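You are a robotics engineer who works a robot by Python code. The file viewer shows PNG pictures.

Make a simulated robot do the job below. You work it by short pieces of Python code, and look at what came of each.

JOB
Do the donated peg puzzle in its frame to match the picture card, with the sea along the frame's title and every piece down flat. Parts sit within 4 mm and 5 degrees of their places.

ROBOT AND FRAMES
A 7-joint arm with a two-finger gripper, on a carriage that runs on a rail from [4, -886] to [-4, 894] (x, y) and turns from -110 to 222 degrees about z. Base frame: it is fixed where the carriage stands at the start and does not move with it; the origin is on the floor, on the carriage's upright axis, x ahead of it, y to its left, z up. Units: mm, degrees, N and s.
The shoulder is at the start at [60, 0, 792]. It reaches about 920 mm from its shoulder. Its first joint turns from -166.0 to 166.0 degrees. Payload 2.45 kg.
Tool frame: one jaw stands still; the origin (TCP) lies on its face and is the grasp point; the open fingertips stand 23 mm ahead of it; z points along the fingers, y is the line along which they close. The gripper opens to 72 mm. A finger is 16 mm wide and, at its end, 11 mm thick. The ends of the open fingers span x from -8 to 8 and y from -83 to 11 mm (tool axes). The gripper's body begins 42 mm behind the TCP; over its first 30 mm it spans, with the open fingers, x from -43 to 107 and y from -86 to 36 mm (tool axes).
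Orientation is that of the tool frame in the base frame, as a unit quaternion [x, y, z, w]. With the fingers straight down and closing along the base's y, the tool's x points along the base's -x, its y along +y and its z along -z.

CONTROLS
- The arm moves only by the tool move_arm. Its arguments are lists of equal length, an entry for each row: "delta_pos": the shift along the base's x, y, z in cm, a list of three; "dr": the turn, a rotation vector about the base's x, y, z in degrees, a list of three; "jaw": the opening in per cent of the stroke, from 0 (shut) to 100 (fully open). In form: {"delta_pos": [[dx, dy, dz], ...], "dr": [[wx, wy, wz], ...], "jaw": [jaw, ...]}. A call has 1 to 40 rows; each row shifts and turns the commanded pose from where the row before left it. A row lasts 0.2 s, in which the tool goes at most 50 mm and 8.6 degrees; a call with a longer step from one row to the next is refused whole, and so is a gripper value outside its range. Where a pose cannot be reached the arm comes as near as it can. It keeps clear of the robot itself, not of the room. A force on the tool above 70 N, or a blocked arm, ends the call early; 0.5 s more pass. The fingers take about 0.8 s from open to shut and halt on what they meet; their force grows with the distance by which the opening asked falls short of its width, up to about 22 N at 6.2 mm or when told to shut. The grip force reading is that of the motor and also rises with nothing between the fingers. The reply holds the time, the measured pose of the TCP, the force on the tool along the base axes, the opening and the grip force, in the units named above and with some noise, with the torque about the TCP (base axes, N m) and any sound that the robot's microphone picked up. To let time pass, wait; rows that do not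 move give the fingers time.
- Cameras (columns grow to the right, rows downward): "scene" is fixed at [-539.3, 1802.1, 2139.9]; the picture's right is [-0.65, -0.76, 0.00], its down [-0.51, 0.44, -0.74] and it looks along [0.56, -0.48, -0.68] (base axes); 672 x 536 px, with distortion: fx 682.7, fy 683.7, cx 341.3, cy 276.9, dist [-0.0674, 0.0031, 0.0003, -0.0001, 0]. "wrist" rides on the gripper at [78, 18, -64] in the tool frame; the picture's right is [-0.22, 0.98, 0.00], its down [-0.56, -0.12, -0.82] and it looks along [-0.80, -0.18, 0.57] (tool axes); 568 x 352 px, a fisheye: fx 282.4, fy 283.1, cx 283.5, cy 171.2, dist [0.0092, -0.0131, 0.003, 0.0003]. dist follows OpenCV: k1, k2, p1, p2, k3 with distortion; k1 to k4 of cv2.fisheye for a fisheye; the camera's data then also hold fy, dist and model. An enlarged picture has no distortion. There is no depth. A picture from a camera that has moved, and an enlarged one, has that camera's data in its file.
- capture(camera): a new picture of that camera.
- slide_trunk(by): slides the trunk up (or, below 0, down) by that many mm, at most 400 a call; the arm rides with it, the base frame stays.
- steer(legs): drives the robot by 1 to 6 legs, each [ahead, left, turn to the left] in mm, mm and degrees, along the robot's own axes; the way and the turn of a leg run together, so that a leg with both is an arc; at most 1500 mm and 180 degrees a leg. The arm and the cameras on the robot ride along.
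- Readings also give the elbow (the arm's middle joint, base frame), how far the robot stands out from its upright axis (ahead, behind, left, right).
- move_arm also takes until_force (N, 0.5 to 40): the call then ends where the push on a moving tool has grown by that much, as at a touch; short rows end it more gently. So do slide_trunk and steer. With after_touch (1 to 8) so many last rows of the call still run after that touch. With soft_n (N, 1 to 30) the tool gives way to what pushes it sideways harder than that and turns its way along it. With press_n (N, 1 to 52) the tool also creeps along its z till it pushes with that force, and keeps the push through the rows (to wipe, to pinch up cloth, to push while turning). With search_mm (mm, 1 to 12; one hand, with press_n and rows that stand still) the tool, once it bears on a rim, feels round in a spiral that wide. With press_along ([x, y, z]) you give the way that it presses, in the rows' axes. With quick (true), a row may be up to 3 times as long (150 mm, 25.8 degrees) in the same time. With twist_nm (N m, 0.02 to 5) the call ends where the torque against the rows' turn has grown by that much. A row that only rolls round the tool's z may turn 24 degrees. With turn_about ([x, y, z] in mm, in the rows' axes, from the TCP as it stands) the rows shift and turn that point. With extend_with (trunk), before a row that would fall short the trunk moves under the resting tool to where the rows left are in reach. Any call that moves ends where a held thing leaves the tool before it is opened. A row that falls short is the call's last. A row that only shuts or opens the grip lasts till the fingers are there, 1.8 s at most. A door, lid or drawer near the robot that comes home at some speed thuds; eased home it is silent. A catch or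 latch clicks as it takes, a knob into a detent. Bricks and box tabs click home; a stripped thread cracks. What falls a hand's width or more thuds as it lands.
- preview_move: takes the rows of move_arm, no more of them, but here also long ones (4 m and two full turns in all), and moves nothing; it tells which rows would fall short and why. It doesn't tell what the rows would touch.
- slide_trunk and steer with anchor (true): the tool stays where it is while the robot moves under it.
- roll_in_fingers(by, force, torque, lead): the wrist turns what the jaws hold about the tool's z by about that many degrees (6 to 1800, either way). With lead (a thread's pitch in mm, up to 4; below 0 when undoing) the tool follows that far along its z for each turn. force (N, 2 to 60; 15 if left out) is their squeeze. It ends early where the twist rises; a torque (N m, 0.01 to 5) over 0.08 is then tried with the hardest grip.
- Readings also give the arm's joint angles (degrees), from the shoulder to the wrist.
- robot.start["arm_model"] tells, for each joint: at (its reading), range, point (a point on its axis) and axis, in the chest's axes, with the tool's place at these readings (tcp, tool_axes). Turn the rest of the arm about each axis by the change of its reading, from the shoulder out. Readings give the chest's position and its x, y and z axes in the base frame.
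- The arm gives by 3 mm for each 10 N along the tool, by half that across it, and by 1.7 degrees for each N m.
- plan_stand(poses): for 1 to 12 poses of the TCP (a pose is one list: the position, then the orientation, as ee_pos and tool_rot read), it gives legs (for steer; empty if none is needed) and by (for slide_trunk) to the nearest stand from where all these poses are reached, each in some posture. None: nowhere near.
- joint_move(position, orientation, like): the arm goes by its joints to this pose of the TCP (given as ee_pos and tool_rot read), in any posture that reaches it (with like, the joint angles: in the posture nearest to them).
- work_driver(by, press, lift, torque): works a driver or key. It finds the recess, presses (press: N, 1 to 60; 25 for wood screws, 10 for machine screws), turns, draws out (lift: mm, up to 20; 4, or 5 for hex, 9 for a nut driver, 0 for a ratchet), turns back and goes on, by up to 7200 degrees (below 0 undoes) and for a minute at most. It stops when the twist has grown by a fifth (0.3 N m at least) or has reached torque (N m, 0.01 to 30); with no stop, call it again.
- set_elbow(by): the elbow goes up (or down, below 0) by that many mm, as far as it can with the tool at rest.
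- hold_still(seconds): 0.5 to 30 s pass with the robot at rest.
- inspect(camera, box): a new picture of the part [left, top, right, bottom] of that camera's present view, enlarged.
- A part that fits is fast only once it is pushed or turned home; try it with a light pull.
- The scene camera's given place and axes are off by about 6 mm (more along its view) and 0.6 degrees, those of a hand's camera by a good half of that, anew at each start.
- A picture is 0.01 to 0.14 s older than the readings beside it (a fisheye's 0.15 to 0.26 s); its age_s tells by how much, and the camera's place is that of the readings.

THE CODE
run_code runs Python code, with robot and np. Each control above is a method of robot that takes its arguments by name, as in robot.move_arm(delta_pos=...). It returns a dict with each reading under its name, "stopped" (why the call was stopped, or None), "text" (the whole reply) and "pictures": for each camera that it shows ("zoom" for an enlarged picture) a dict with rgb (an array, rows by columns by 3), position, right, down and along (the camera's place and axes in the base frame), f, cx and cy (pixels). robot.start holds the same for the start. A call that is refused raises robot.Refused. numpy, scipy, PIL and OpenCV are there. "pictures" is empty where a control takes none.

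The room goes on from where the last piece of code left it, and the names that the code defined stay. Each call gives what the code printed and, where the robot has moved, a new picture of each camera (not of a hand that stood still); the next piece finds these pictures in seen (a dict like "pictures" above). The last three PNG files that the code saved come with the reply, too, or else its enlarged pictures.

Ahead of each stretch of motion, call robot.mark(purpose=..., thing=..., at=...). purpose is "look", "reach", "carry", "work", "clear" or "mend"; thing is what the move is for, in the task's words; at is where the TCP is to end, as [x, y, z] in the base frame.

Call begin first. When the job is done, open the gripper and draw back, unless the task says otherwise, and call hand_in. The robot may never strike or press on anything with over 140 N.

Request:
begin()

```text
The code runs in /workdir/runs/start0.
time: 0.0
ee_pos: [356.3, 386.3, 1067.0]
tool_rot: [0.0, 1.0, 0.0, 0.001]
force: [0.3, 0.0, 0.3]
ft_torque: [0.01, -0.03, 0.03]
gripper_width: 72.2
grip_force: 0.0
joint angles: [-52.8, 19.4, -0.5, 62.1, -41.9, 122.0, 10.3]
elbow: [165.0, 135.6, 1160.4]
trunk travel left (down, up): [-275.0, 315.0]
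robot x, y, heading: [0.6, 1.6, -0.1]
stands out: [416.0, 228.0, 1105.0, 1096.0]
chest position: [-0.3, 0.3, 791.8]
chest axes: [[1.0, 0.0, 0.0], [0.0, 1.0, 0.0], [0.0, 0.0, 1.0]]
at 0 s; pictures: scene, wrist
```

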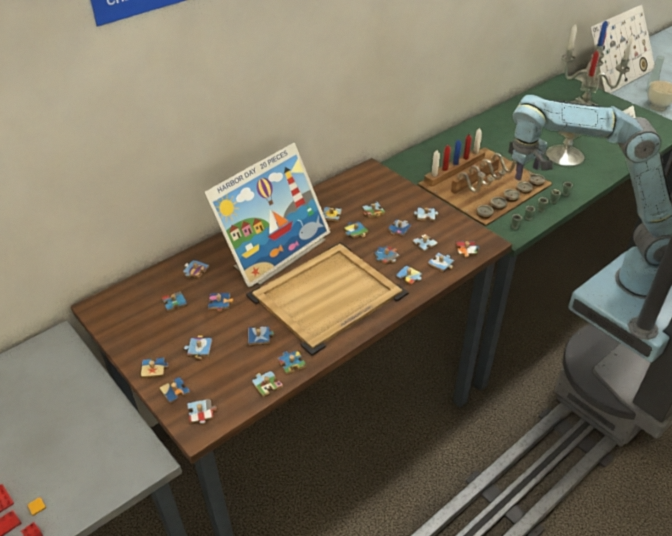

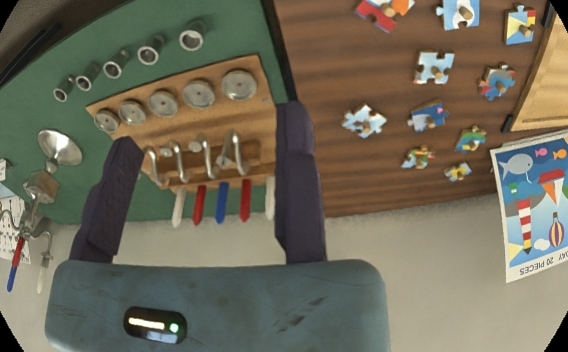

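```python
import json, cv2, os
from PIL import Image
s=robot.start
for k,v in s.items():
    if k!='pictures': print(k, v)
for c,p in s['pictures'].items():
    print(c,{k:(v if k!='rgb' else v.shape) for k,v in p.items()})
def save(rgb,name): Image.fromarray(np.asarray(rgb).astype(np.uint8)).save(name)
r=robot.inspect(camera='scene',box=[190,130,350,290]); print(r['text']); z=r['pictures']['zoom']; print({k:(v if k!='rgb' else v.shape) for k,v in z.items()}); save(z['rgb'],'card.png'); Zcard=z
r=robot.inspect(camera='scene',box=[120,240,330,440]); z=r['pictures']['zoom']; save(z['rgb'],'left.png'); Zleft=z
r=robot.inspect(camera='scene',box=[310,170,500,320]); z=r['pictures']['zoom']; save(z['rgb'],'right.png'); Zright=z
```

```text
stopped None
text time: 0.0
ee_pos: [356.3, 386.3, 1067.0]
tool_rot: [0.0, 1.0, 0.0, 0.001]
force: [0.3, 0.0, 0.3]
ft_torque: [0.01, -0.03, 0.03]
gripper_width: 72.2
grip_force: 0.0
joint angles: [-52.8, 19.4, -0.5, 62.1, -41.9, 122.0, 10.3]
elbow: [165.0, 135.6, 1160.4]
trunk travel left (down, up): [-275.0, 315.0]
robot x, y, heading: [0.6, 1.6, -0.1]
stands out: [416.0, 228.0, 1105.0, 1096.0]
chest position: [-0.3, 0.3, 791.8]
chest axes: [[1.0, 0.0, 0.0], [0.0, 1.0, 0.0], [0.0, 0.0, 1.0]]
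time 0.0
ee_pos [356.3, 386.3, 1067.0]
tool_rot [0.0, 1.0, 0.0, 0.001]
force [0.3, 0.0, 0.3]
ft_torque [0.01, -0.03, 0.03]
gripper_width 72.2
grip_force 0.0
joint angles [-52.8, 19.4, -0.5, 62.1, -41.9, 122.0, 10.3]
elbow [165.0, 135.6, 1160.4]
trunk travel left (down, up) [-275.0, 315.0]
robot x, y, heading [0.6, 1.6, -0.1]
stands out [416.0, 228.0, 1105.0, 1096.0]
chest position [-0.3, 0.3, 791.8]
chest axes [[1.0, 0.0, 0.0], [0.0, 1.0, 0.0], [0.0, 0.0, 1.0]]
arm_model {'at': [-52.82, 19.39, -0.52, 62.12, -41.91, 122.04, 10.26], 'range': [[-164.0, 164.0], [-84.0, 118.0], [-147.0, 147.0], [2.0, 147.0], [-164.0, 164.0], [-164.0, 164.0], [-172.0, 172.0]], 'point': [[60.0, 0.0, -168.4], [60.0, 0.0, 0.0], [84.4, 32.2, 114.9], [163.5, 135.9, 370.2], [222.6, 212.7, 423.3], [355.8, 385.3, 455.9], [355.8, 385.3, 385.9]], 'axis': [[0.0, 0.0, -1.0], [-0.7967, 0.6044, 0.0], [0.2006, 0.2645, 0.9433], [-0.7915, 0.6112, -0.003], [0.6041, 0.7831, 0.1477], [-0.1543, 0.8521, -0.5002], [0.0001, 0.0, -1.0]], 'slides': [False, False, False, False, False, False, False], 'tcp': [355.8, 385.3, 274.3], 'tool_axes': [[-1.0, -0.0001, -0.0001], [-0.0001, 1.0, 0.0], [0.0001, 0.0, -1.0]]}
scene {'position': array([-539.3, 1802.1, 2139.9]), 'right': array([-0.6498, -0.7601,  0.    ]), 'down': array([-0.5132,  0.4387, -0.7377]), 'along': array([ 0.5607, -0.4794, -0.6751]), 'f': 682.7, 'cx': 341.3, 'cy': 276.9, 'fy': 683.7, 'dist': array([-0.0674,  0.0031,  0.0003, -0.0001,  0.    ]), 'model': 'radial', 'age_s': 0.031, 'rgb': (536, 672, 3)}
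wrist {'position': array([ 276.8,  401.3, 1131. ]), 'right': array([ 2.177e-01,  9.760e-01, -2.000e-04]), 'down': array([ 0.5596, -0.1246,  0.8193]), 'along': array([ 0.7996, -0.1786, -0.5734]), 'f': 282.4, 'cx': 283.5, 'cy': 171.2, 'fy': 283.1, 'dist': array([ 0.0092, -0.0131,  0.003 ,  0.0003]), 'model': 'fisheye', 'age_s': 0.209, 'rgb': (352, 568, 3)}
3.34 times; it has an f, cx and cy of its own
{'position': array([-539.3, 1802.1, 2139.9]), 'right': array([-0.6498, -0.7601,  0.    ]), 'down': array([-0.5132,  0.4387, -0.7377]), 'along': array([ 0.5607, -0.4794, -0.6751]), 'f': 2283.4, 'cx': 576.0, 'cy': 493.7, 'age_s': 0.031, 'rgb': (538, 672, 3)}
at 0 s; pictures: card.png, left.png, right.png
```

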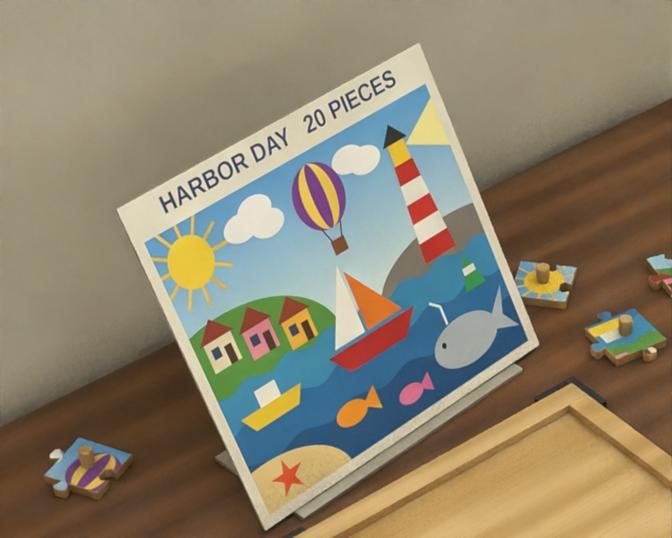

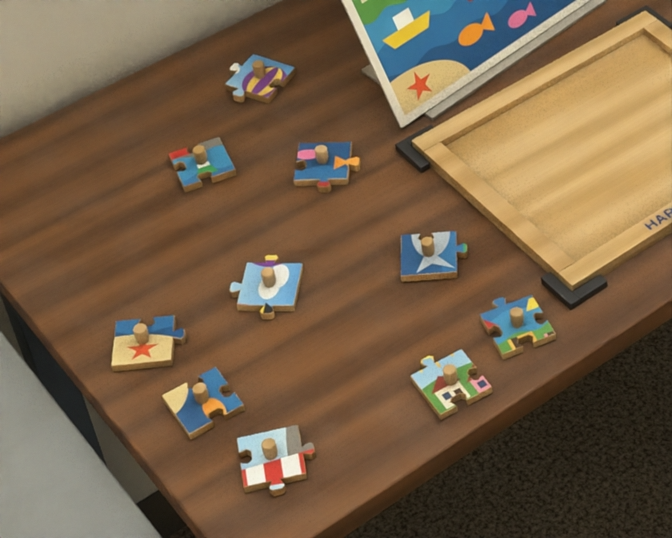

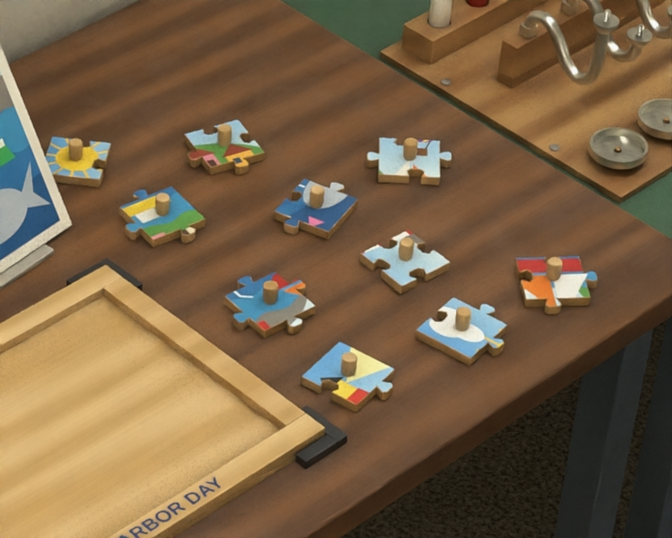

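```python
from scipy.spatial.transform import Rotation as Rot
def camR(c): return np.array([c['right'],c['down'],c['along']],float).T
def rays(c,uv):
    uv=np.atleast_2d(np.array(uv,float))
    fy=c.get('fy',c['f'])
    K=np.array([[c['f'],0,c['cx']],[0,fy,c['cy']],[0,0,1.]])
    m=c.get('model')
    if m=='fisheye':
        n=cv2.fisheye.undistortPoints(uv.reshape(-1,1,2),K,np.array(c['dist'],float)).reshape(-1,2)
    elif m=='radial':
        n=cv2.undistortPoints(uv.reshape(-1,1,2),K,np.array(c['dist'],float)).reshape(-1,2)
    else:
        n=(uv-[c['cx'],c['cy']])/[c['f'],fy]
    d=np.c_[n,np.ones(len(n))]@camR(c).T
    return d/np.linalg.norm(d,axis=1)[:,None]
def proj(c,P):
    P=np.atleast_2d(np.array(P,float))
    q=(P-c['position'])@camR(c)
    fy=c.get('fy',c['f']); m=c.get('model')
    if m=='fisheye':
        r=np.hypot(q[:,0],q[:,1]); th=np.arctan2(r,q[:,2]); k=c['dist']
        td=th*(1+k[0]*th**2+k[1]*th**4+k[2]*th**6+k[3]*th**8)
        n=q[:,:2]*(td/np.maximum(r,1e-9))[:,None]
    else:
        n=q[:,:2]/q[:,2:3]
        if m=='radial':
            k=c['dist']; r2=(n**2).sum(1); x,y=n[:,0],n[:,1]
            s_=1+k[0]*r2+k[1]*r2**2+k[4]*r2**3
            n=np.c_[x*s_+2*k[2]*x*y+k[3]*(r2+2*x*x), y*s_+k[2]*(r2+2*y*y)+2*k[3]*x*y]
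    return n*[c['f'],fy]+[c['cx'],c['cy']]
def onz(c,uv,z):
    d=rays(c,uv); t=(z-c['position'][2])/d[:,2]
    return c['position']+d*t[:,None]
def tri(obs):
    A=np.zeros((3,3));b=np.zeros(3)
    L=[]
    for c,uv in obs:
        d=rays(c,uv)[0]; M=np.eye(3)-np.outer(d,d); A+=M; b+=M@c['position']; L.append((M,c['position']))
    p=np.linalg.solve(A,b)
    return p,[float(np.linalg.norm(M@(p-o))) for M,o in L]
def zoom(cam,box):
    r=robot.inspect(camera=cam,box=[int(round(b)) for b in box]); return r['pictures']['zoom']
def info(z): return {k:(v if k!='rgb' else v.shape) for k,v in z.items()}
Zw0=zoom('wrist',[335,0,565,190]); print(info(Zw0)); save(Zw0['rgb'],'w0.png')
Zf=zoom('scene',[240,235,415,365]); print(info(Zf)); save(Zf['rgb'],'frame.png')
Zc=zoom('scene',[200,140,335,290]); print(info(Zc)); save(Zc['rgb'],'card.png')
```

```text
{'position': array([ 276.8,  401.3, 1131. ]), 'right': array([ 2.177e-01,  9.760e-01, -2.000e-04]), 'down': array([ 0.5596, -0.1246,  0.8193]), 'along': array([ 0.7996, -0.1786, -0.5734]), 'f': 252.7, 'cx': 25.9, 'cy': 541.7, 'age_s': 0.209, 'rgb': (568, 568, 3)}
{'position': array([-539.3, 1802.1, 2139.9]), 'right': array([-0.6498, -0.7601,  0.    ]), 'down': array([-0.5132,  0.4387, -0.7377]), 'along': array([ 0.5607, -0.4794, -0.6751]), 'f': 2616.1, 'cx': 389.0, 'cy': 180.1, 'age_s': 0.031, 'rgb': (538, 672, 3)}
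{'position': array([-539.3, 1802.1, 2139.9]), 'right': array([-0.6498, -0.7601,  0.    ]), 'down': array([-0.5132,  0.4387, -0.7377]), 'along': array([ 0.5607, -0.4794, -0.6751]), 'f': 2436.8, 'cx': 600.8, 'cy': 490.8, 'age_s': 0.031, 'rgb': (538, 672, 3)}
at 0 s; pictures: w0.png, frame.png, card.png
```

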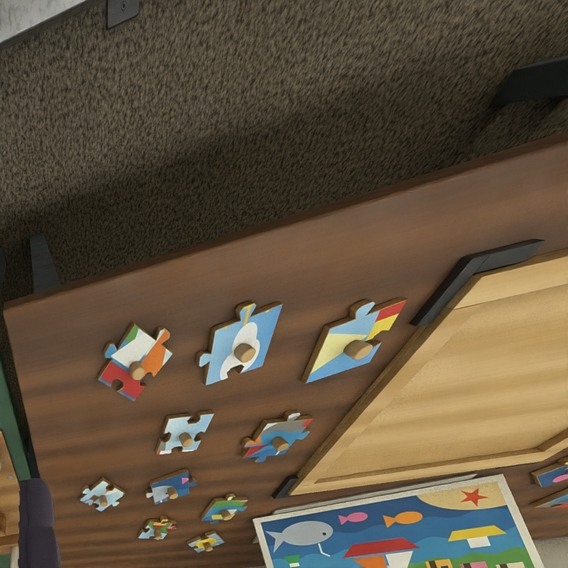

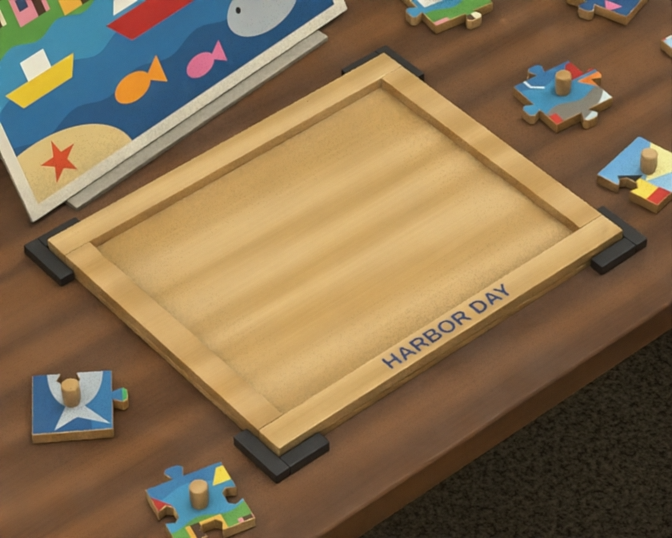

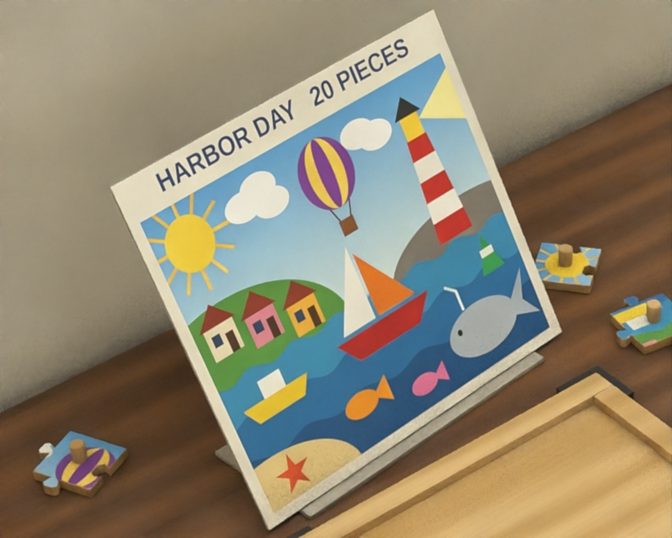

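```python
np.set_printoptions(precision=2,suppress=True,linewidth=160)
a=[(555,262),(463,313),(349,357),(270,287),(406,242),(411,142),(317,191),(224,127),(162,198),(76,142)]
b=[(137,374),(246,353),(362,350),(280,445),(187,443),(103,497),(172,493),(158,532),(228,515),(208,546)]
for p,q in zip(a,b): print(tri([(Zright,p),(Zw0,q)]))
print('frame')
print(tri([(Zf,(387,53)),(Zw0,(290,495))]))
print(tri([(Zf,(624,232)),(Zw0,(473,276))]))
```

```text
(array([414.73, 489.39, 834.61]), [0.9814957955565259, 0.9814957955565488])
(array([421.21, 594.61, 831.23]), [0.06621520030037877, 0.06621520030038397])
(array([443.49, 705.68, 831.4 ]), [0.07627834649510865, 0.07627834649506718])
(array([551.74, 691.64, 828.42]), [0.43569583125684175, 0.43569583125685696])
(array([516.28, 565.24, 833.26]), [0.2942968729247926, 0.2942968729248823])
(array([608.  , 460.79, 829.55]), [6.417216155842993, 6.4172161558429295])
(array([618.  , 571.29, 828.65]), [2.1581819081807763, 2.1581819081810787])
(array([737.35, 572.16, 826.51]), [6.6680547550537055, 6.668054755053604])
(array([698.23, 683.33, 829.72]), [2.3948865183949533, 2.3948865183949537])
(array([810.64, 687.74, 826.69]), [4.415814850654885, 4.41581485065463])
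frame
(array([670.44, 770.11, 821.33]), [0.5609534685276374, 0.5609534685276668])
(array([406.1 , 767.97, 816.9 ]), [1.1504740574842254, 1.1504740574841912])
at 0 s; pictures: none, as the robot has not moved
```

```python
SC=robot.start['pictures']['scene']
def scene_tiles(u0,u1,v0,v1):
    T=[]
    for v in range(v0,v1,75):
        for u in range(u0,u1,95):
            T.append(zoom('scene',[u,v,u+108,v+86]))
    return T
tiles0=scene_tiles(120,500,135,435)
print(len(tiles0),info(tiles0[0]))
def ortho(cams,xc,yc,w,h,z,ppm,ang=0):
    # image: up=+x, right=-y (as seen from the robot), rotated by ang
    W,H=int(w*ppm),int(h*ppm)
    jj,ii=np.meshgrid(np.arange(W),np.arange(H))
    a=(jj-(W-1)/2)/ppm; b=-(ii-(H-1)/2)/ppm
    ca,sa=np.cos(np.radians(ang)),np.sin(np.radians(ang))
    X=xc+b*ca+a*sa; Y=yc+b*sa-a*ca
    P=np.c_[X.ravel(),Y.ravel(),np.full(X.size,z)]
    out=np.zeros((H,W,3),np.float32); wt=np.zeros((H,W),np.float32)
    for c in cams:
        uv=proj(c,P).reshape(H,W,2).astype(np.float32)
        hh,ww=c['rgb'].shape[:2]
        front=(((P-c['position'])@c['along'])>1).reshape(H,W)
        m=np.clip(np.minimum(np.minimum(uv[...,0],ww-1-uv[...,0]),np.minimum(uv[...,1],hh-1-uv[...,1])),0,None)*front
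        if m.max()<=0: continue
        im=cv2.remap(np.asarray(c['rgb']).astype(np.uint8),uv[...,0],uv[...,1],cv2.INTER_CUBIC).astype(np.float32)
        out+=im*m[...,None]; wt+=m
    return np.clip(out/np.maximum(wt,1e-6)[...,None],0,255).astype(np.uint8)
o=ortho(tiles0,610,920,1060,560,813,1.7); save(o,'ortho.png')
# card
src=np.float32([[141,221],[443,53],[548,327],[276,511]])
Hm=cv2.getPerspectiveTransform(src,np.float32([[0,0],[1000,0],[1000,800],[0,800]]))
cf=cv2.warpPerspective(Zc['rgb'].astype(np.uint8),Hm,(1000,800),flags=cv2.INTER_CUBIC)
g=cf.copy()
for i in range(1,5): cv2.line(g,(200*i,0),(200*i,800),(0,0,0),1)
for i in range(1,4): cv2.line(g,(0,200*i),(1000,200*i),(0,0,0),1)
save(g,'cardflat.png')
```

```text
16 {'position': array([-539.3, 1802.1, 2139.9]), 'right': array([-0.65, -0.76,  0.  ]), 'down': array([-0.51,  0.44, -0.74]), 'along': array([ 0.56, -0.48, -0.68]), 'f': 4168.8, 'cx': 1365.2, 'cy': 876.5, 'age_s': 0.031, 'rgb': (538, 672, 3)}
at 0 s; pictures: ortho.png, cardflat.png
```

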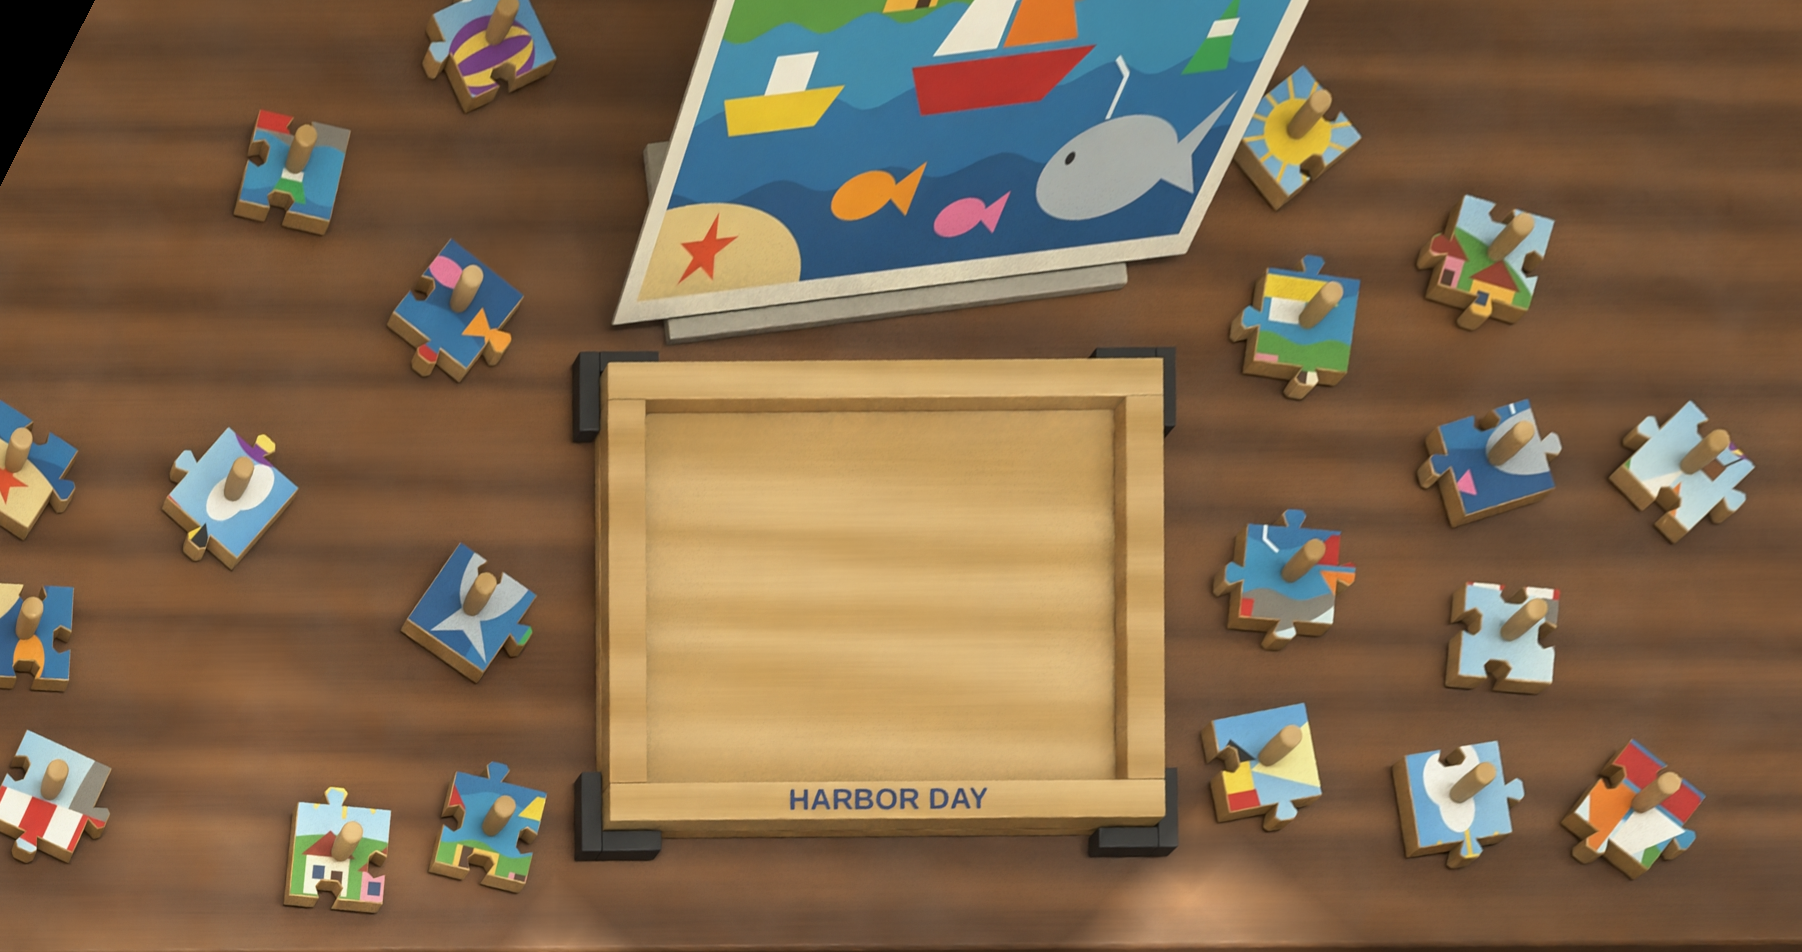

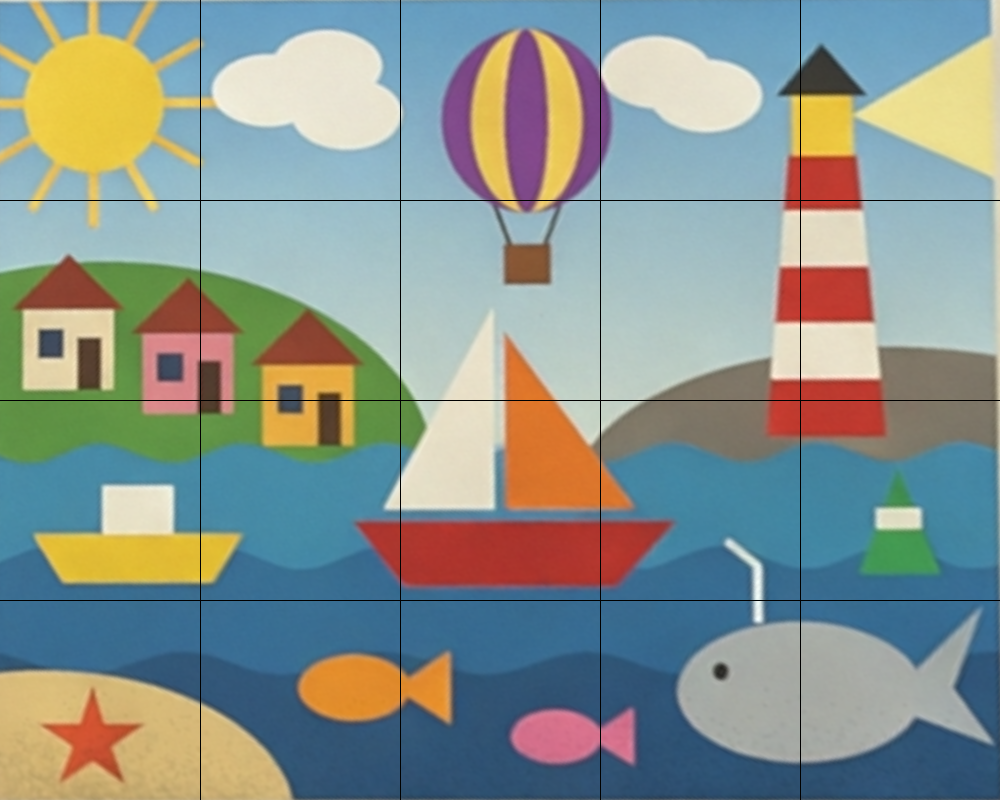

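```python
def px2w(u,v): return np.array([610-(v-476)/1.7, 920+(901-u)/1.7])
P0={(0,0):(1297,130),(0,1):(1457,795),(0,2):(493,40),(0,3):(232,491),(0,4):(1265,758),
(1,0):(341,853),(1,1):(1497,253),(1,2):(1685,466),(1,3):(1508,632),(1,4):(50,790),
(2,0):(1308,320),(2,1):(493,825),(2,2):(1638,803),(2,3):(1290,575),(2,4):(295,166),
(3,0):(13,460),(3,1):(25,630),(3,2):(458,303),(3,3):(1492,457),(3,4):(472,605)}
P0={k:px2w(*v) for k,v in P0.items()}
def sheet(ims,n):
    h,w=ims[0].shape[:2]; m=(len(ims)+n-1)//n
    S=np.zeros((m*h,n*w,3),np.uint8)
    for i,im in enumerate(ims): S[(i//n)*h:(i//n+1)*h,(i%n)*w:(i%n+1)*w]=im
    return S
Zp={}
for k in sorted(P0):
    uv=proj(SC,[*P0[k],815])[0]
    Zp[k]=zoom('scene',[uv[0]-52,uv[1]-42,uv[0]+52,uv[1]+42])
ims=[ortho([Zp[k]],*P0[k],100,100,813,3.6) for k in sorted(P0)]
save(sheet(ims,5),'pieces.png')
for k in sorted(P0): print(k,P0[k])
```

```text
(0, 0) [813.53 687.06]
(0, 1) [422.35 592.94]
(0, 2) [ 866.47 1160.  ]
(0, 3) [ 601.18 1313.53]
(0, 4) [444.12 705.88]
(1, 0) [ 388.24 1249.41]
(1, 1) [741.18 569.41]
(1, 2) [615.88 458.82]
(1, 3) [518.24 562.94]
(1, 4) [ 425.29 1420.59]
(2, 0) [701.76 680.59]
(2, 1) [ 404.71 1160.  ]
(2, 2) [417.65 486.47]
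(2, 3) [551.76 691.18]
(2, 4) [ 792.35 1276.47]
(3, 0) [ 619.41 1442.35]
(3, 1) [ 519.41 1435.29]
(3, 2) [ 711.76 1180.59]
(3, 3) [621.18 572.35]
(3, 4) [ 534.12 1172.35]
at 0 s; pictures: pieces.png
```

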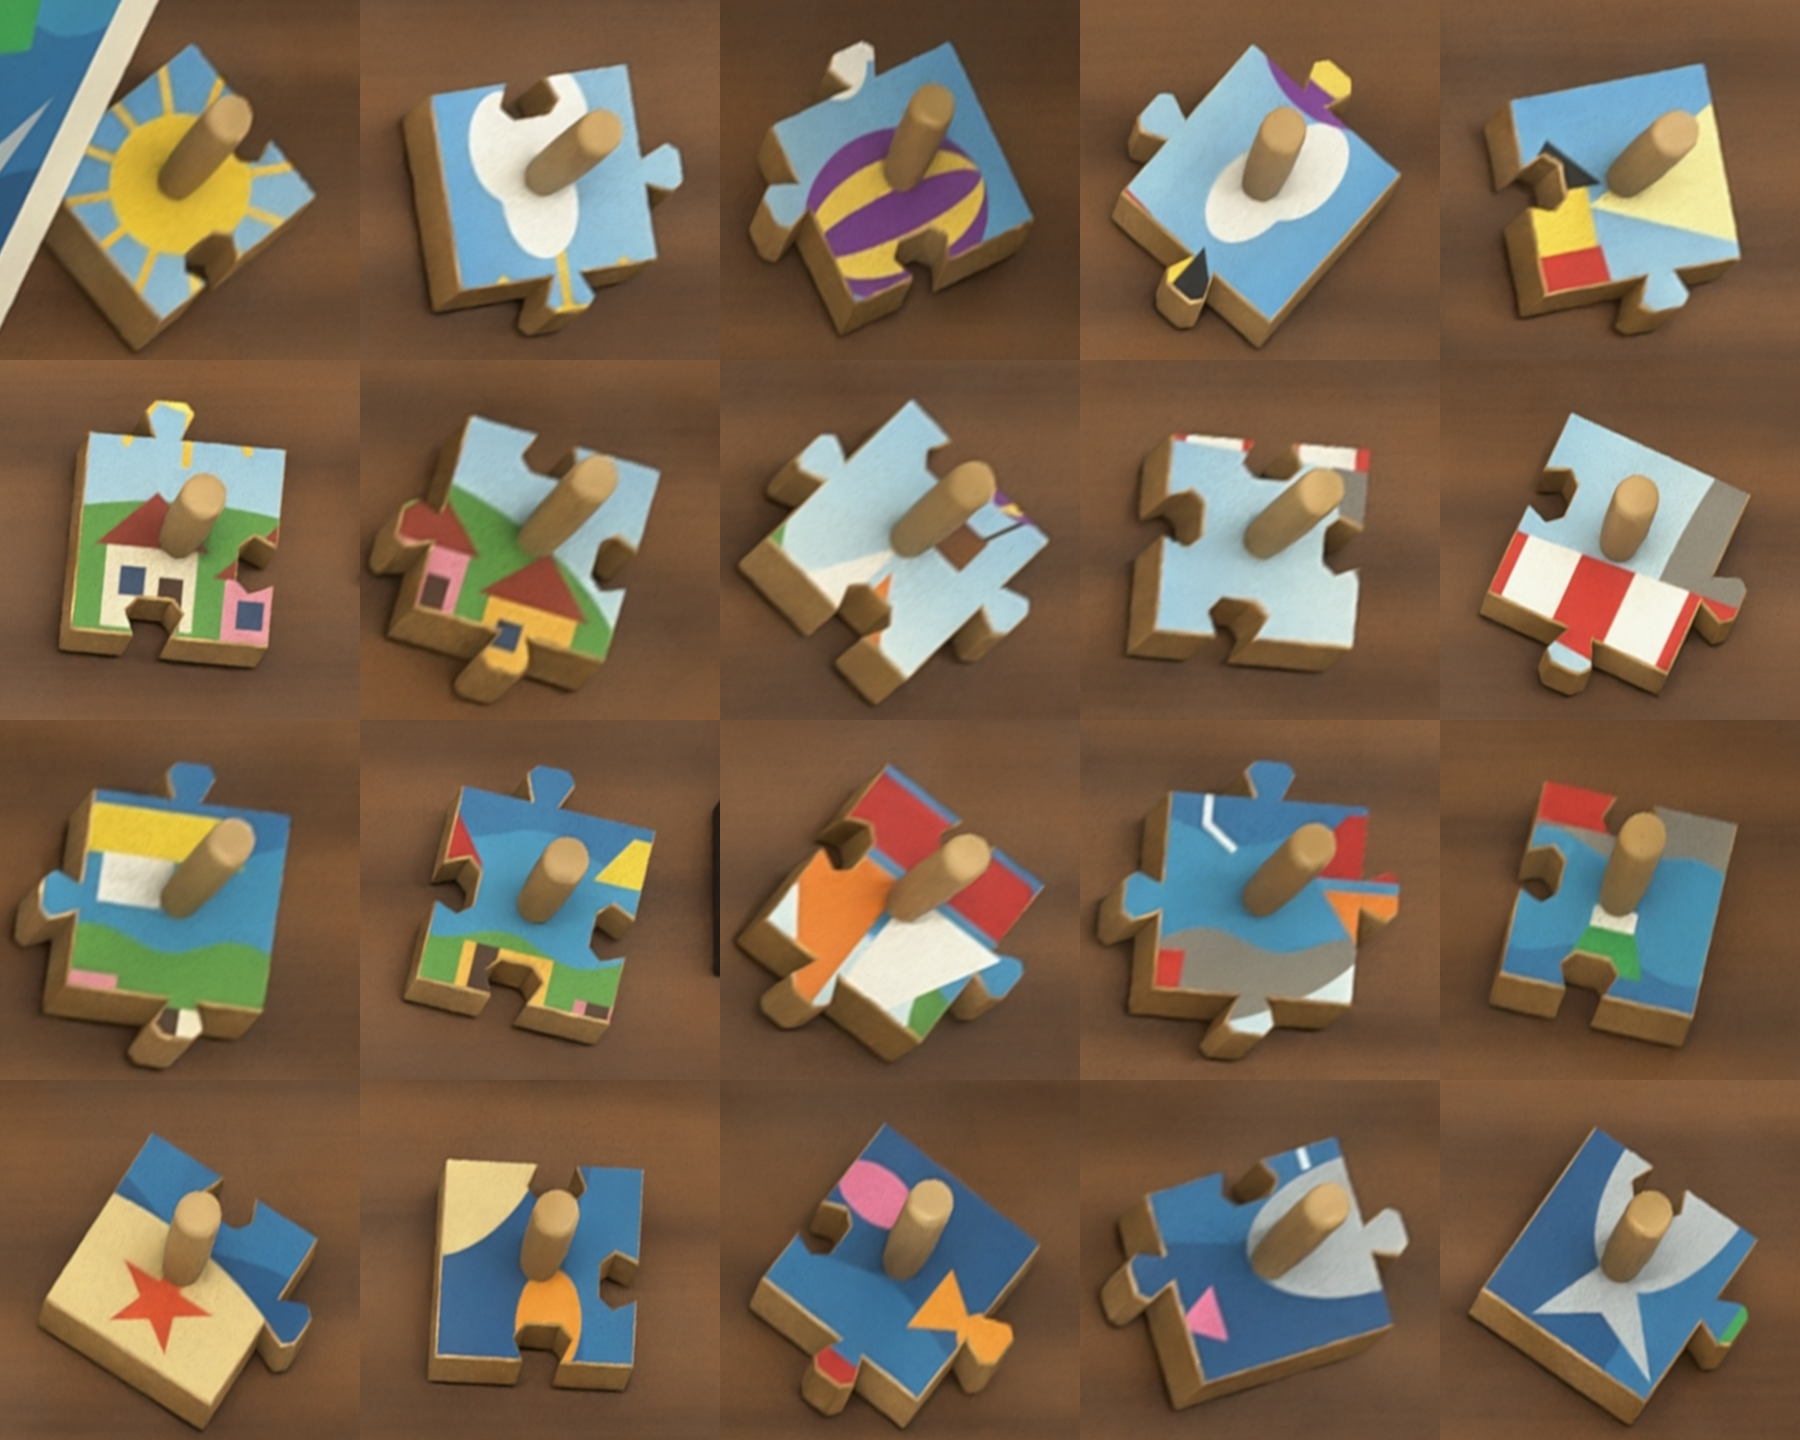

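```python
CORN={(0,0):[(38,168),(192,45),(315,195),(160,318)],
(0,1):[(463,290),(432,97),(626,64),(657,257)],
(0,2):[(949,41),(1033,217),(855,302),(773,126)],
(0,3):[(1400,174),(1272,318),(1125,190),(1253,45)],
(0,4):[(1511,101),(1703,64),(1740,257),(1548,293)],
(1,0):[(90,433),(286,450),(268,646),(72,628)],
(1,1):[(472,416),(660,470),(606,660),(418,605)],
(1,2):[(912,400),(1049,540),(908,678),(771,538)],
(1,3):[(1157,630),(1173,435),(1370,450),(1353,646)],
(1,4):[(1491,592),(1572,413),(1750,494),(1668,673)],
(2,0):[(264,1011),(68,986),(95,790),(291,815)],
(2,1):[(610,1022),(419,978),(464,787),(656,831)],
(2,2):[(925,1042),(768,922),(888,765),(1045,885)],
(2,3):[(1352,1003),(1155,988),(1171,793),(1368,809)],
(2,4):[(1546,782),(1738,824),(1695,1015),(1503,973)],
(3,0):[(152,1133),(318,1239),(212,1403),(46,1298)],
(3,1):[(643,1169),(633,1364),(438,1355),(447,1159)],
(3,2):[(920,1399),(765,1278),(885,1124),(1040,1245)],
(3,3):[(1147,1195),(1336,1137),(1393,1325),(1204,1383)],
(3,4):[(1757,1239),(1645,1401),(1484,1290),(1596,1127)]}
UNIT=np.array([[1,1],[1,-1],[-1,-1],[-1,1]],float)/2  # TL,TR,BR,BL in (x up, y left)
def simfit(A,B):
    a=A-A.mean(0); b=B-B.mean(0)
    za=a[:,0]+1j*a[:,1]; zb=b[:,0]+1j*b[:,1]
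    m=(zb*za.conj()).sum()/(abs(za)**2).sum()
    return B.mean(0),np.degrees(np.angle(m)),abs(m)
PS={}
for k,cs in CORN.items():
    cs=np.array(cs,float)-[k[1]*360,k[0]*360]
    W=np.c_[P0[k][0]-(cs[:,1]-179.5)/3.6,P0[k][1]-(cs[:,0]-179.5)/3.6]
    c,a,sz=simfit(UNIT,W); PS[k]=np.array([*c,a]); print(k,PS[k],round(sz,2))
def Rz(a): return Rot.from_euler('z',a,degrees=True)
R0=Rot.from_quat([0,1,0,0])
def toolR(yaw,lean=0): return Rz(yaw)*Rot.from_euler('y',-lean,degrees=True)*R0
print(toolR(0,20).as_matrix())
for k in sorted(PS):
    out=[]
    az=0 if PS[k][1]<894 else np.degrees(np.arctan2(PS[k][1]-894,PS[k][0]+4))
    for lean in [0,10,20,30,40,50]:
        try:
            r=robot.plan_stand(poses=[[*PS[k][:2],838,*toolR(az,lean).as_quat()]])
            out.append((lean,r['text']))
            if 'None' not in r['text'] and r.get('legs') is not None: break
        except robot.Refused as e: out.append((lean,str(e)))
    print(k,out[-1],len(out))
print(r)
```

```text
(0, 0) [812.97 687.96  38.88] 54.33
(0, 1) [423.05 591.55  99.39] 54.48
(0, 2) [ 868.69 1159.17  -64.55] 54.3
(0, 3) [ 600.55 1312.7  -131.35] 53.93
(0, 4) [444.33 704.22  10.82] 54.37
(1, 0) [ 388.3  1249.55   -5.18] 54.6
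(1, 1) [741.66 569.55 -16.04] 54.55
(1, 2) [616.02 455.91 -45.62] 54.61
(1, 3) [518.03 561.9   85.33] 54.63
(1, 4) [ 424.32 1420.38   65.5 ] 54.42
(2, 0) [701.49 680.59 172.44] 54.92
(2, 1) [ 403.32 1160.62  166.83] 54.56
(2, 2) [416.54 484.53 142.61] 54.89
(2, 3) [552.11 690.62 175.4 ] 54.55
(2, 4) [ 792.63 1276.19  -12.51] 54.49
(3, 0) [ 616.98 1441.66  -32.62] 54.5
(3, 1) [ 518.79 1435.09  -92.78] 54.37
(3, 2) [ 711.21 1179.75  142.05] 54.43
(3, 3) [621.04 569.44  16.96] 54.74
(3, 4) [ 532.8  1172.08 -124.64] 54.61
[[-0.94  0.    0.34]
 [ 0.    1.    0.  ]
 [-0.34  0.   -0.94]]
(0, 0) (20, 'legs: [[-2.9, 669.7, 0.0]]\nby: 200.0') 3
(0, 1) (0, 'legs: [[-0.7, 150.0, 0.0]]\nby: 100.0') 1
(0, 2) (50, 'legs: None\nby: None') 6
(0, 3) (0, 'legs: [[-3.9, 891.8, 0.0]]\nby: 200.0') 1
(0, 4) (0, 'legs: [[-1.3, 304.3, 0.0]]\nby: 100.0') 1
(1, 0) (0, 'legs: [[-3.6, 829.3, 0.0]]\nby: 0.0') 1
(1, 1) (0, 'legs: [[-2.0, 454.3, 0.0]]\nby: 200.0') 1
(1, 2) (0, 'legs: [[-1.3, 304.3, 0.0]]\nby: 100.0') 1
(1, 3) (0, 'legs: [[-1.0, 229.3, 0.0]]\nby: 100.0') 1
(1, 4) (0, 'legs: [[-3.9, 891.8, 0.0]]\nby: 200.0') 1
(2, 0) (0, 'legs: [[-2.7, 604.3, 0.0]]\nby: 200.0') 1
(2, 1) (0, 'legs: [[-3.3, 750.0, 0.0]]\nby: 0.0') 1
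(2, 2) (0, 'legs: [[-0.3, 79.3, 0.0]]\nby: 0.0') 1
(2, 3) (0, 'legs: [[-1.7, 379.3, 0.0]]\nby: 200.0') 1
(2, 4) (50, 'legs: [[-3.9, 891.8, 0.0]]\nby: 100.0') 6
(3, 0) (30, 'legs: [[-3.9, 891.8, 0.0]]\nby: 200.0') 4
(3, 1) (0, 'legs: [[-3.9, 891.8, 0.0], [0.0, 0.0, 30.0]]\nby: 200.0') 1
(3, 2) (10, 'legs: [[-3.9, 891.8, 0.0]]\nby: 200.0') 2
(3, 3) (0, 'legs: [[-2.0, 454.3, 0.0]]\nby: 100.0') 1
(3, 4) (0, 'legs: [[-3.7, 830.3, 0.0]]\nby: 200.0') 1
{'stopped': None, 'text': 'legs: [[-3.7, 830.3, 0.0]]\nby: 200.0', 'legs': [[-3.7, 830.3, 0.0]], 'by': 200.0, 'pictures': {}}
at 0 s; pictures: scene, wrist
```

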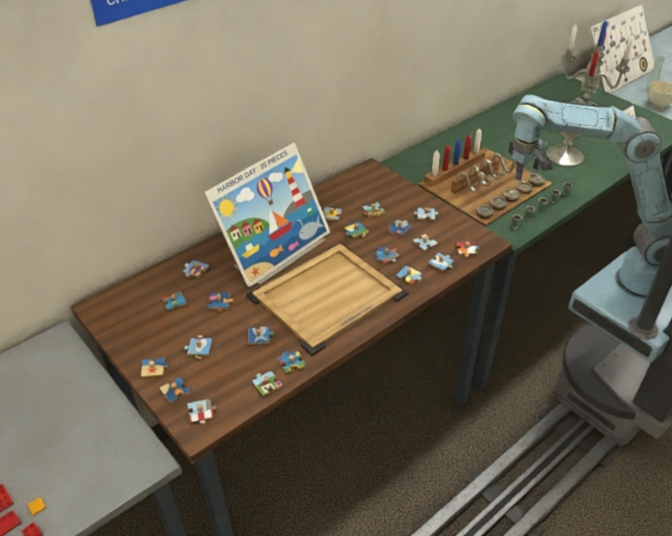

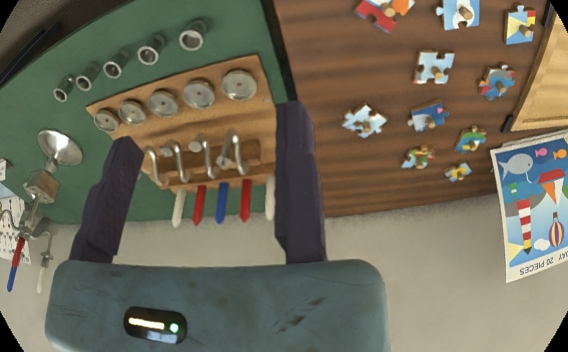

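```python
def wbox(c,P,pad=3):
    uv=proj(c,P); lo=uv.min(0)-pad; hi=uv.max(0)+pad
    H,W=c['rgb'].shape[:2]
    return [max(0,lo[0]),max(0,lo[1]),min(W,hi[0]),min(H,hi[1])]
def ring(xy,r,z): 
    t=np.linspace(0,2*np.pi,16,endpoint=False); return np.c_[xy[0]+r*np.cos(t),xy[1]+r*np.sin(t),np.full(16,z)]
W0=robot.start['pictures']['wrist']
V0={}
for k in sorted(PS):
    if PS[k][1]<800:
        b=wbox(W0,ring(PS[k],50,813))
        if b[2]-b[0]>10 and b[3]-b[1]>10: V0[k]=zoom('wrist',b); print(k,np.round(b),V0[k]['f'],V0[k]['rgb'].shape)
save(sheet([ortho([V0[k]],*PS[k][:2],100,100,813,3.6) for k in V0],5),'w_pieces.png')
Zwc=zoom('wrist',[480,120,568,290]); save(Zwc['rgb'],'wcard.png')
for z in (560,600,640): print(z,onz(SC,[(572,297),(620,258),(625,338)],z))
print('table edge',onz(SC,[(188,455),(512,246),(72,305),(372,159)],804))
```

```text
(0, 0) [435. 157. 480. 188.] 2118.9 (568, 568, 3)
(0, 1) [420.   0. 492.  44.] 1081.8 (568, 568, 3)
(0, 4) [490.   0. 546.  57.] 778.8 (568, 568, 3)
(1, 1) [390. 142. 442. 177.] 2118.9 (568, 568, 3)
(1, 2) [329.  98. 394. 146.] 2118.9 (568, 568, 3)
(1, 3) [396.  36. 463.  98.] 1484.3 (568, 568, 3)
(2, 0) [444. 121. 493. 160.] 1960.1 (568, 568, 3)
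(2, 2) [335.   0. 421.  44.] 1362.5 (568, 568, 3)
(2, 3) [468.  55. 522. 108.] 1264.4 (568, 568, 3)
(3, 3) [396.  93. 455. 140.] 1938.4 (568, 568, 3)
560 [[ 195.58  157.85  560.  ]
 [ 201.12 -142.82  560.  ]
 [ -26.33  184.37  560.  ]]
600 [[176.98 199.48 600.  ]
 [182.37 -93.58 600.  ]
 [-39.32 225.33 600.  ]]
640 [[158.37 241.11 640.  ]
 [163.62 -44.34 640.  ]
 [-52.3  266.29 640.  ]]
table edge [[ 341.86 1506.53  804.  ]
 [ 336.88  364.93  804.  ]
 [ 972.2  1502.72  804.  ]
 [ 973.52  363.99  804.  ]]
at 0 s; pictures: w_pieces.png, wcard.png
```

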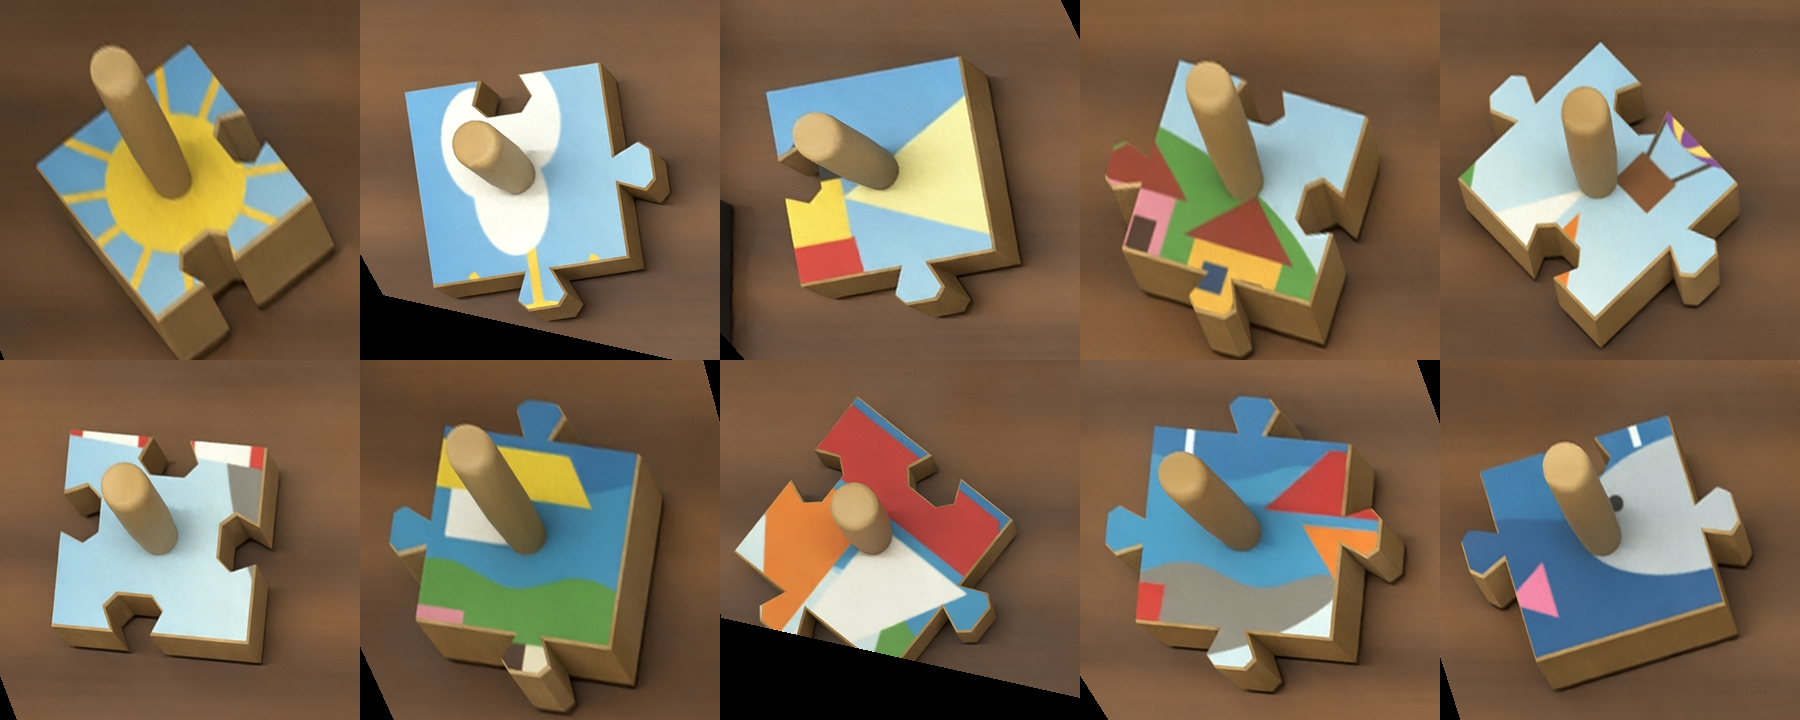

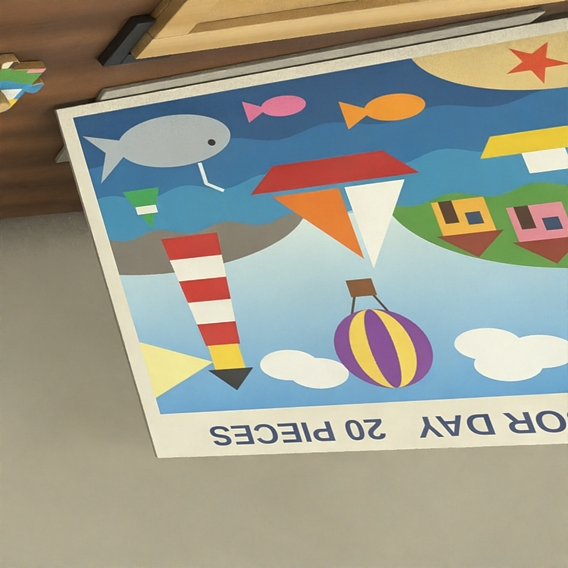

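```python
TR_,_=tri([(Zwc,(157,458)),(Zc,(434,10))]); BR_,_=tri([(Zwc,(56,109)),(Zc,(562,331))])
BL_=onz(Zc,[(272,527)],BR_[2])[0]; TL_=onz(Zc,[(111,187)],TR_[2])[0]
CARD=np.array([TL_,TR_,BR_,BL_]); print(CARD)
def st(r): print({k:r[k] for k in ('stopped','time','ee_pos','tool_rot','force','gripper_width','joint angles','elbow','robot x, y, heading','chest position') if k in r})
robot.mark(purpose='reach',thing='puzzle pieces left of the frame',at=[352,1280,1067])
r=robot.slide_trunk(by=200,anchor=True); st(r)
r=robot.steer(legs=[[-2.3,520,0]]); st(r); LAST=r
```

```text
[[ 842.24 1104.62 1073.27]
 [ 883.19  767.3  1073.27]
 [ 742.31  750.63  811.23]
 [ 701.63 1084.91  811.23]]
{'stopped': None, 'time': 3.4, 'ee_pos': [355.5, 385.3, 1066.4], 'tool_rot': [0.0, 1.0, 0.0, 0.001], 'force': [-0.2, -0.4, 0.1], 'gripper_width': 72.2, 'joint angles': [-52.6, 20.5, -0.2, 95.7, -21.0, 75.2, 31.4], 'elbow': [168.8, 142.4, 1355.4], 'robot x, y, heading': [0.6, 1.6, -0.1], 'chest position': [0.5, -0.1, 988.7]}
{'stopped': None, 'time': 6.7, 'ee_pos': [352.2, 903.6, 1066.1], 'tool_rot': [-0.001, 1.0, 0.0, 0.001], 'force': [-1.2, -0.1, -0.8], 'gripper_width': 72.2, 'joint angles': [-52.6, 20.5, -0.2, 95.6, -21.1, 75.3, 31.3], 'elbow': [165.0, 658.8, 1355.8], 'robot x, y, heading': [-3.0, 520.3, 0.1], 'chest position': [-1.7, 518.0, 989.1]}
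at 7 s; pictures: scene, wrist
```

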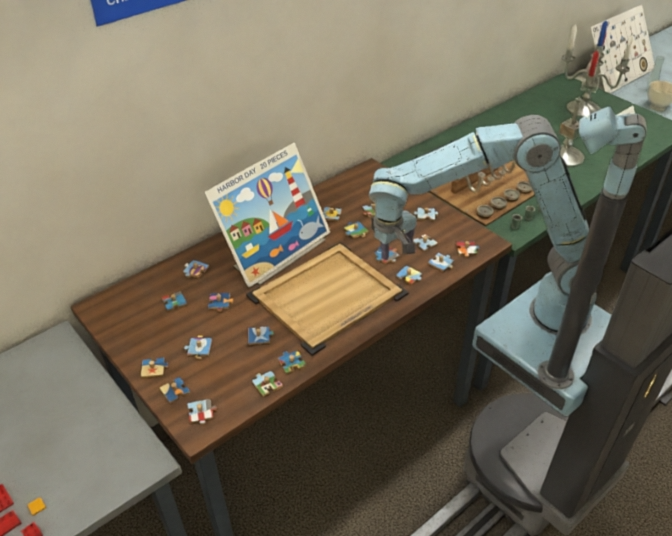

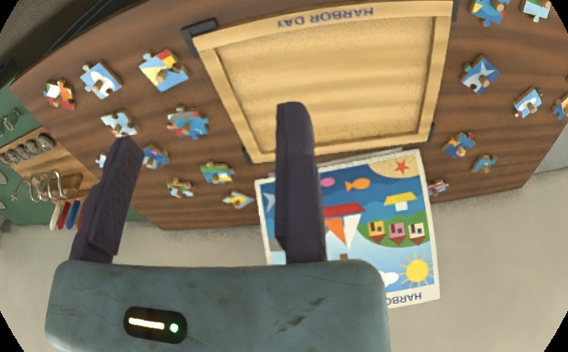

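```python
r=robot.capture(camera='wrist'); print(r.keys()); print(r['text'])
pp=[]
for i in range(8):
    c=robot.capture(camera='wrist')['pictures']['wrist']; pp.append([*c['position'],*(1000*c['along']),*(1000*c['right'])])
print(np.array(pp))
W1=c
V1={}
for k in sorted(PS):
    b=wbox(W1,ring(PS[k],50,813))
    if b[2]-b[0]>10 and b[3]-b[1]>10 and PS[k][1]<1350: V1[k]=zoom('wrist',b)
save(sheet([ortho([V1[k]],*PS[k][:2],100,100,813,3.0) if k in V1 else np.zeros((300,300,3),np.uint8) for k in sorted(PS)],5),'w_pieces.png')
FC=np.array([543,929.])
def frame_tiles(c,cam='wrist'):
    T=[]
    for dx in (-112,0,112):
        for dy in (-140,-47,47,140):
            if dx==0 and abs(dy)<100: continue
            b=wbox(c,ring(FC+[dx,dy],65,815))
            if b[2]-b[0]>10 and b[3]-b[1]>10: T.append(zoom(cam,b))
    return T
F1=frame_tiles(W1)
save(ortho(F1,*FC,370,310,817,3.5),'w_frame.png')
```

```text
dict_keys(['stopped', 'text', 'taken', 'pictures'])
taken
[[ 274.1  921.  1131.2  800.4 -177.3 -572.7  215.7  976.5   -0.8]
 [ 274.1  921.  1131.2  800.4 -177.3 -572.7  215.7  976.5   -0.8]
 [ 274.1  921.  1131.2  800.4 -177.3 -572.7  215.7  976.5   -0.8]
 [ 274.1  921.  1131.2  800.4 -177.3 -572.7  215.7  976.5   -0.8]
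 [ 274.1  921.  1131.2  800.4 -177.3 -572.7  215.7  976.5   -0.8]
 [ 274.1  921.  1131.2  800.4 -177.3 -572.7  215.7  976.5   -0.8]
 [ 274.1  921.  1131.2  800.4 -177.3 -572.7  215.7  976.5   -0.8]
 [ 274.1  921.  1131.2  800.4 -177.3 -572.7  215.7  976.5   -0.8]]
at 7 s; pictures: w_pieces.png, w_frame.png
```

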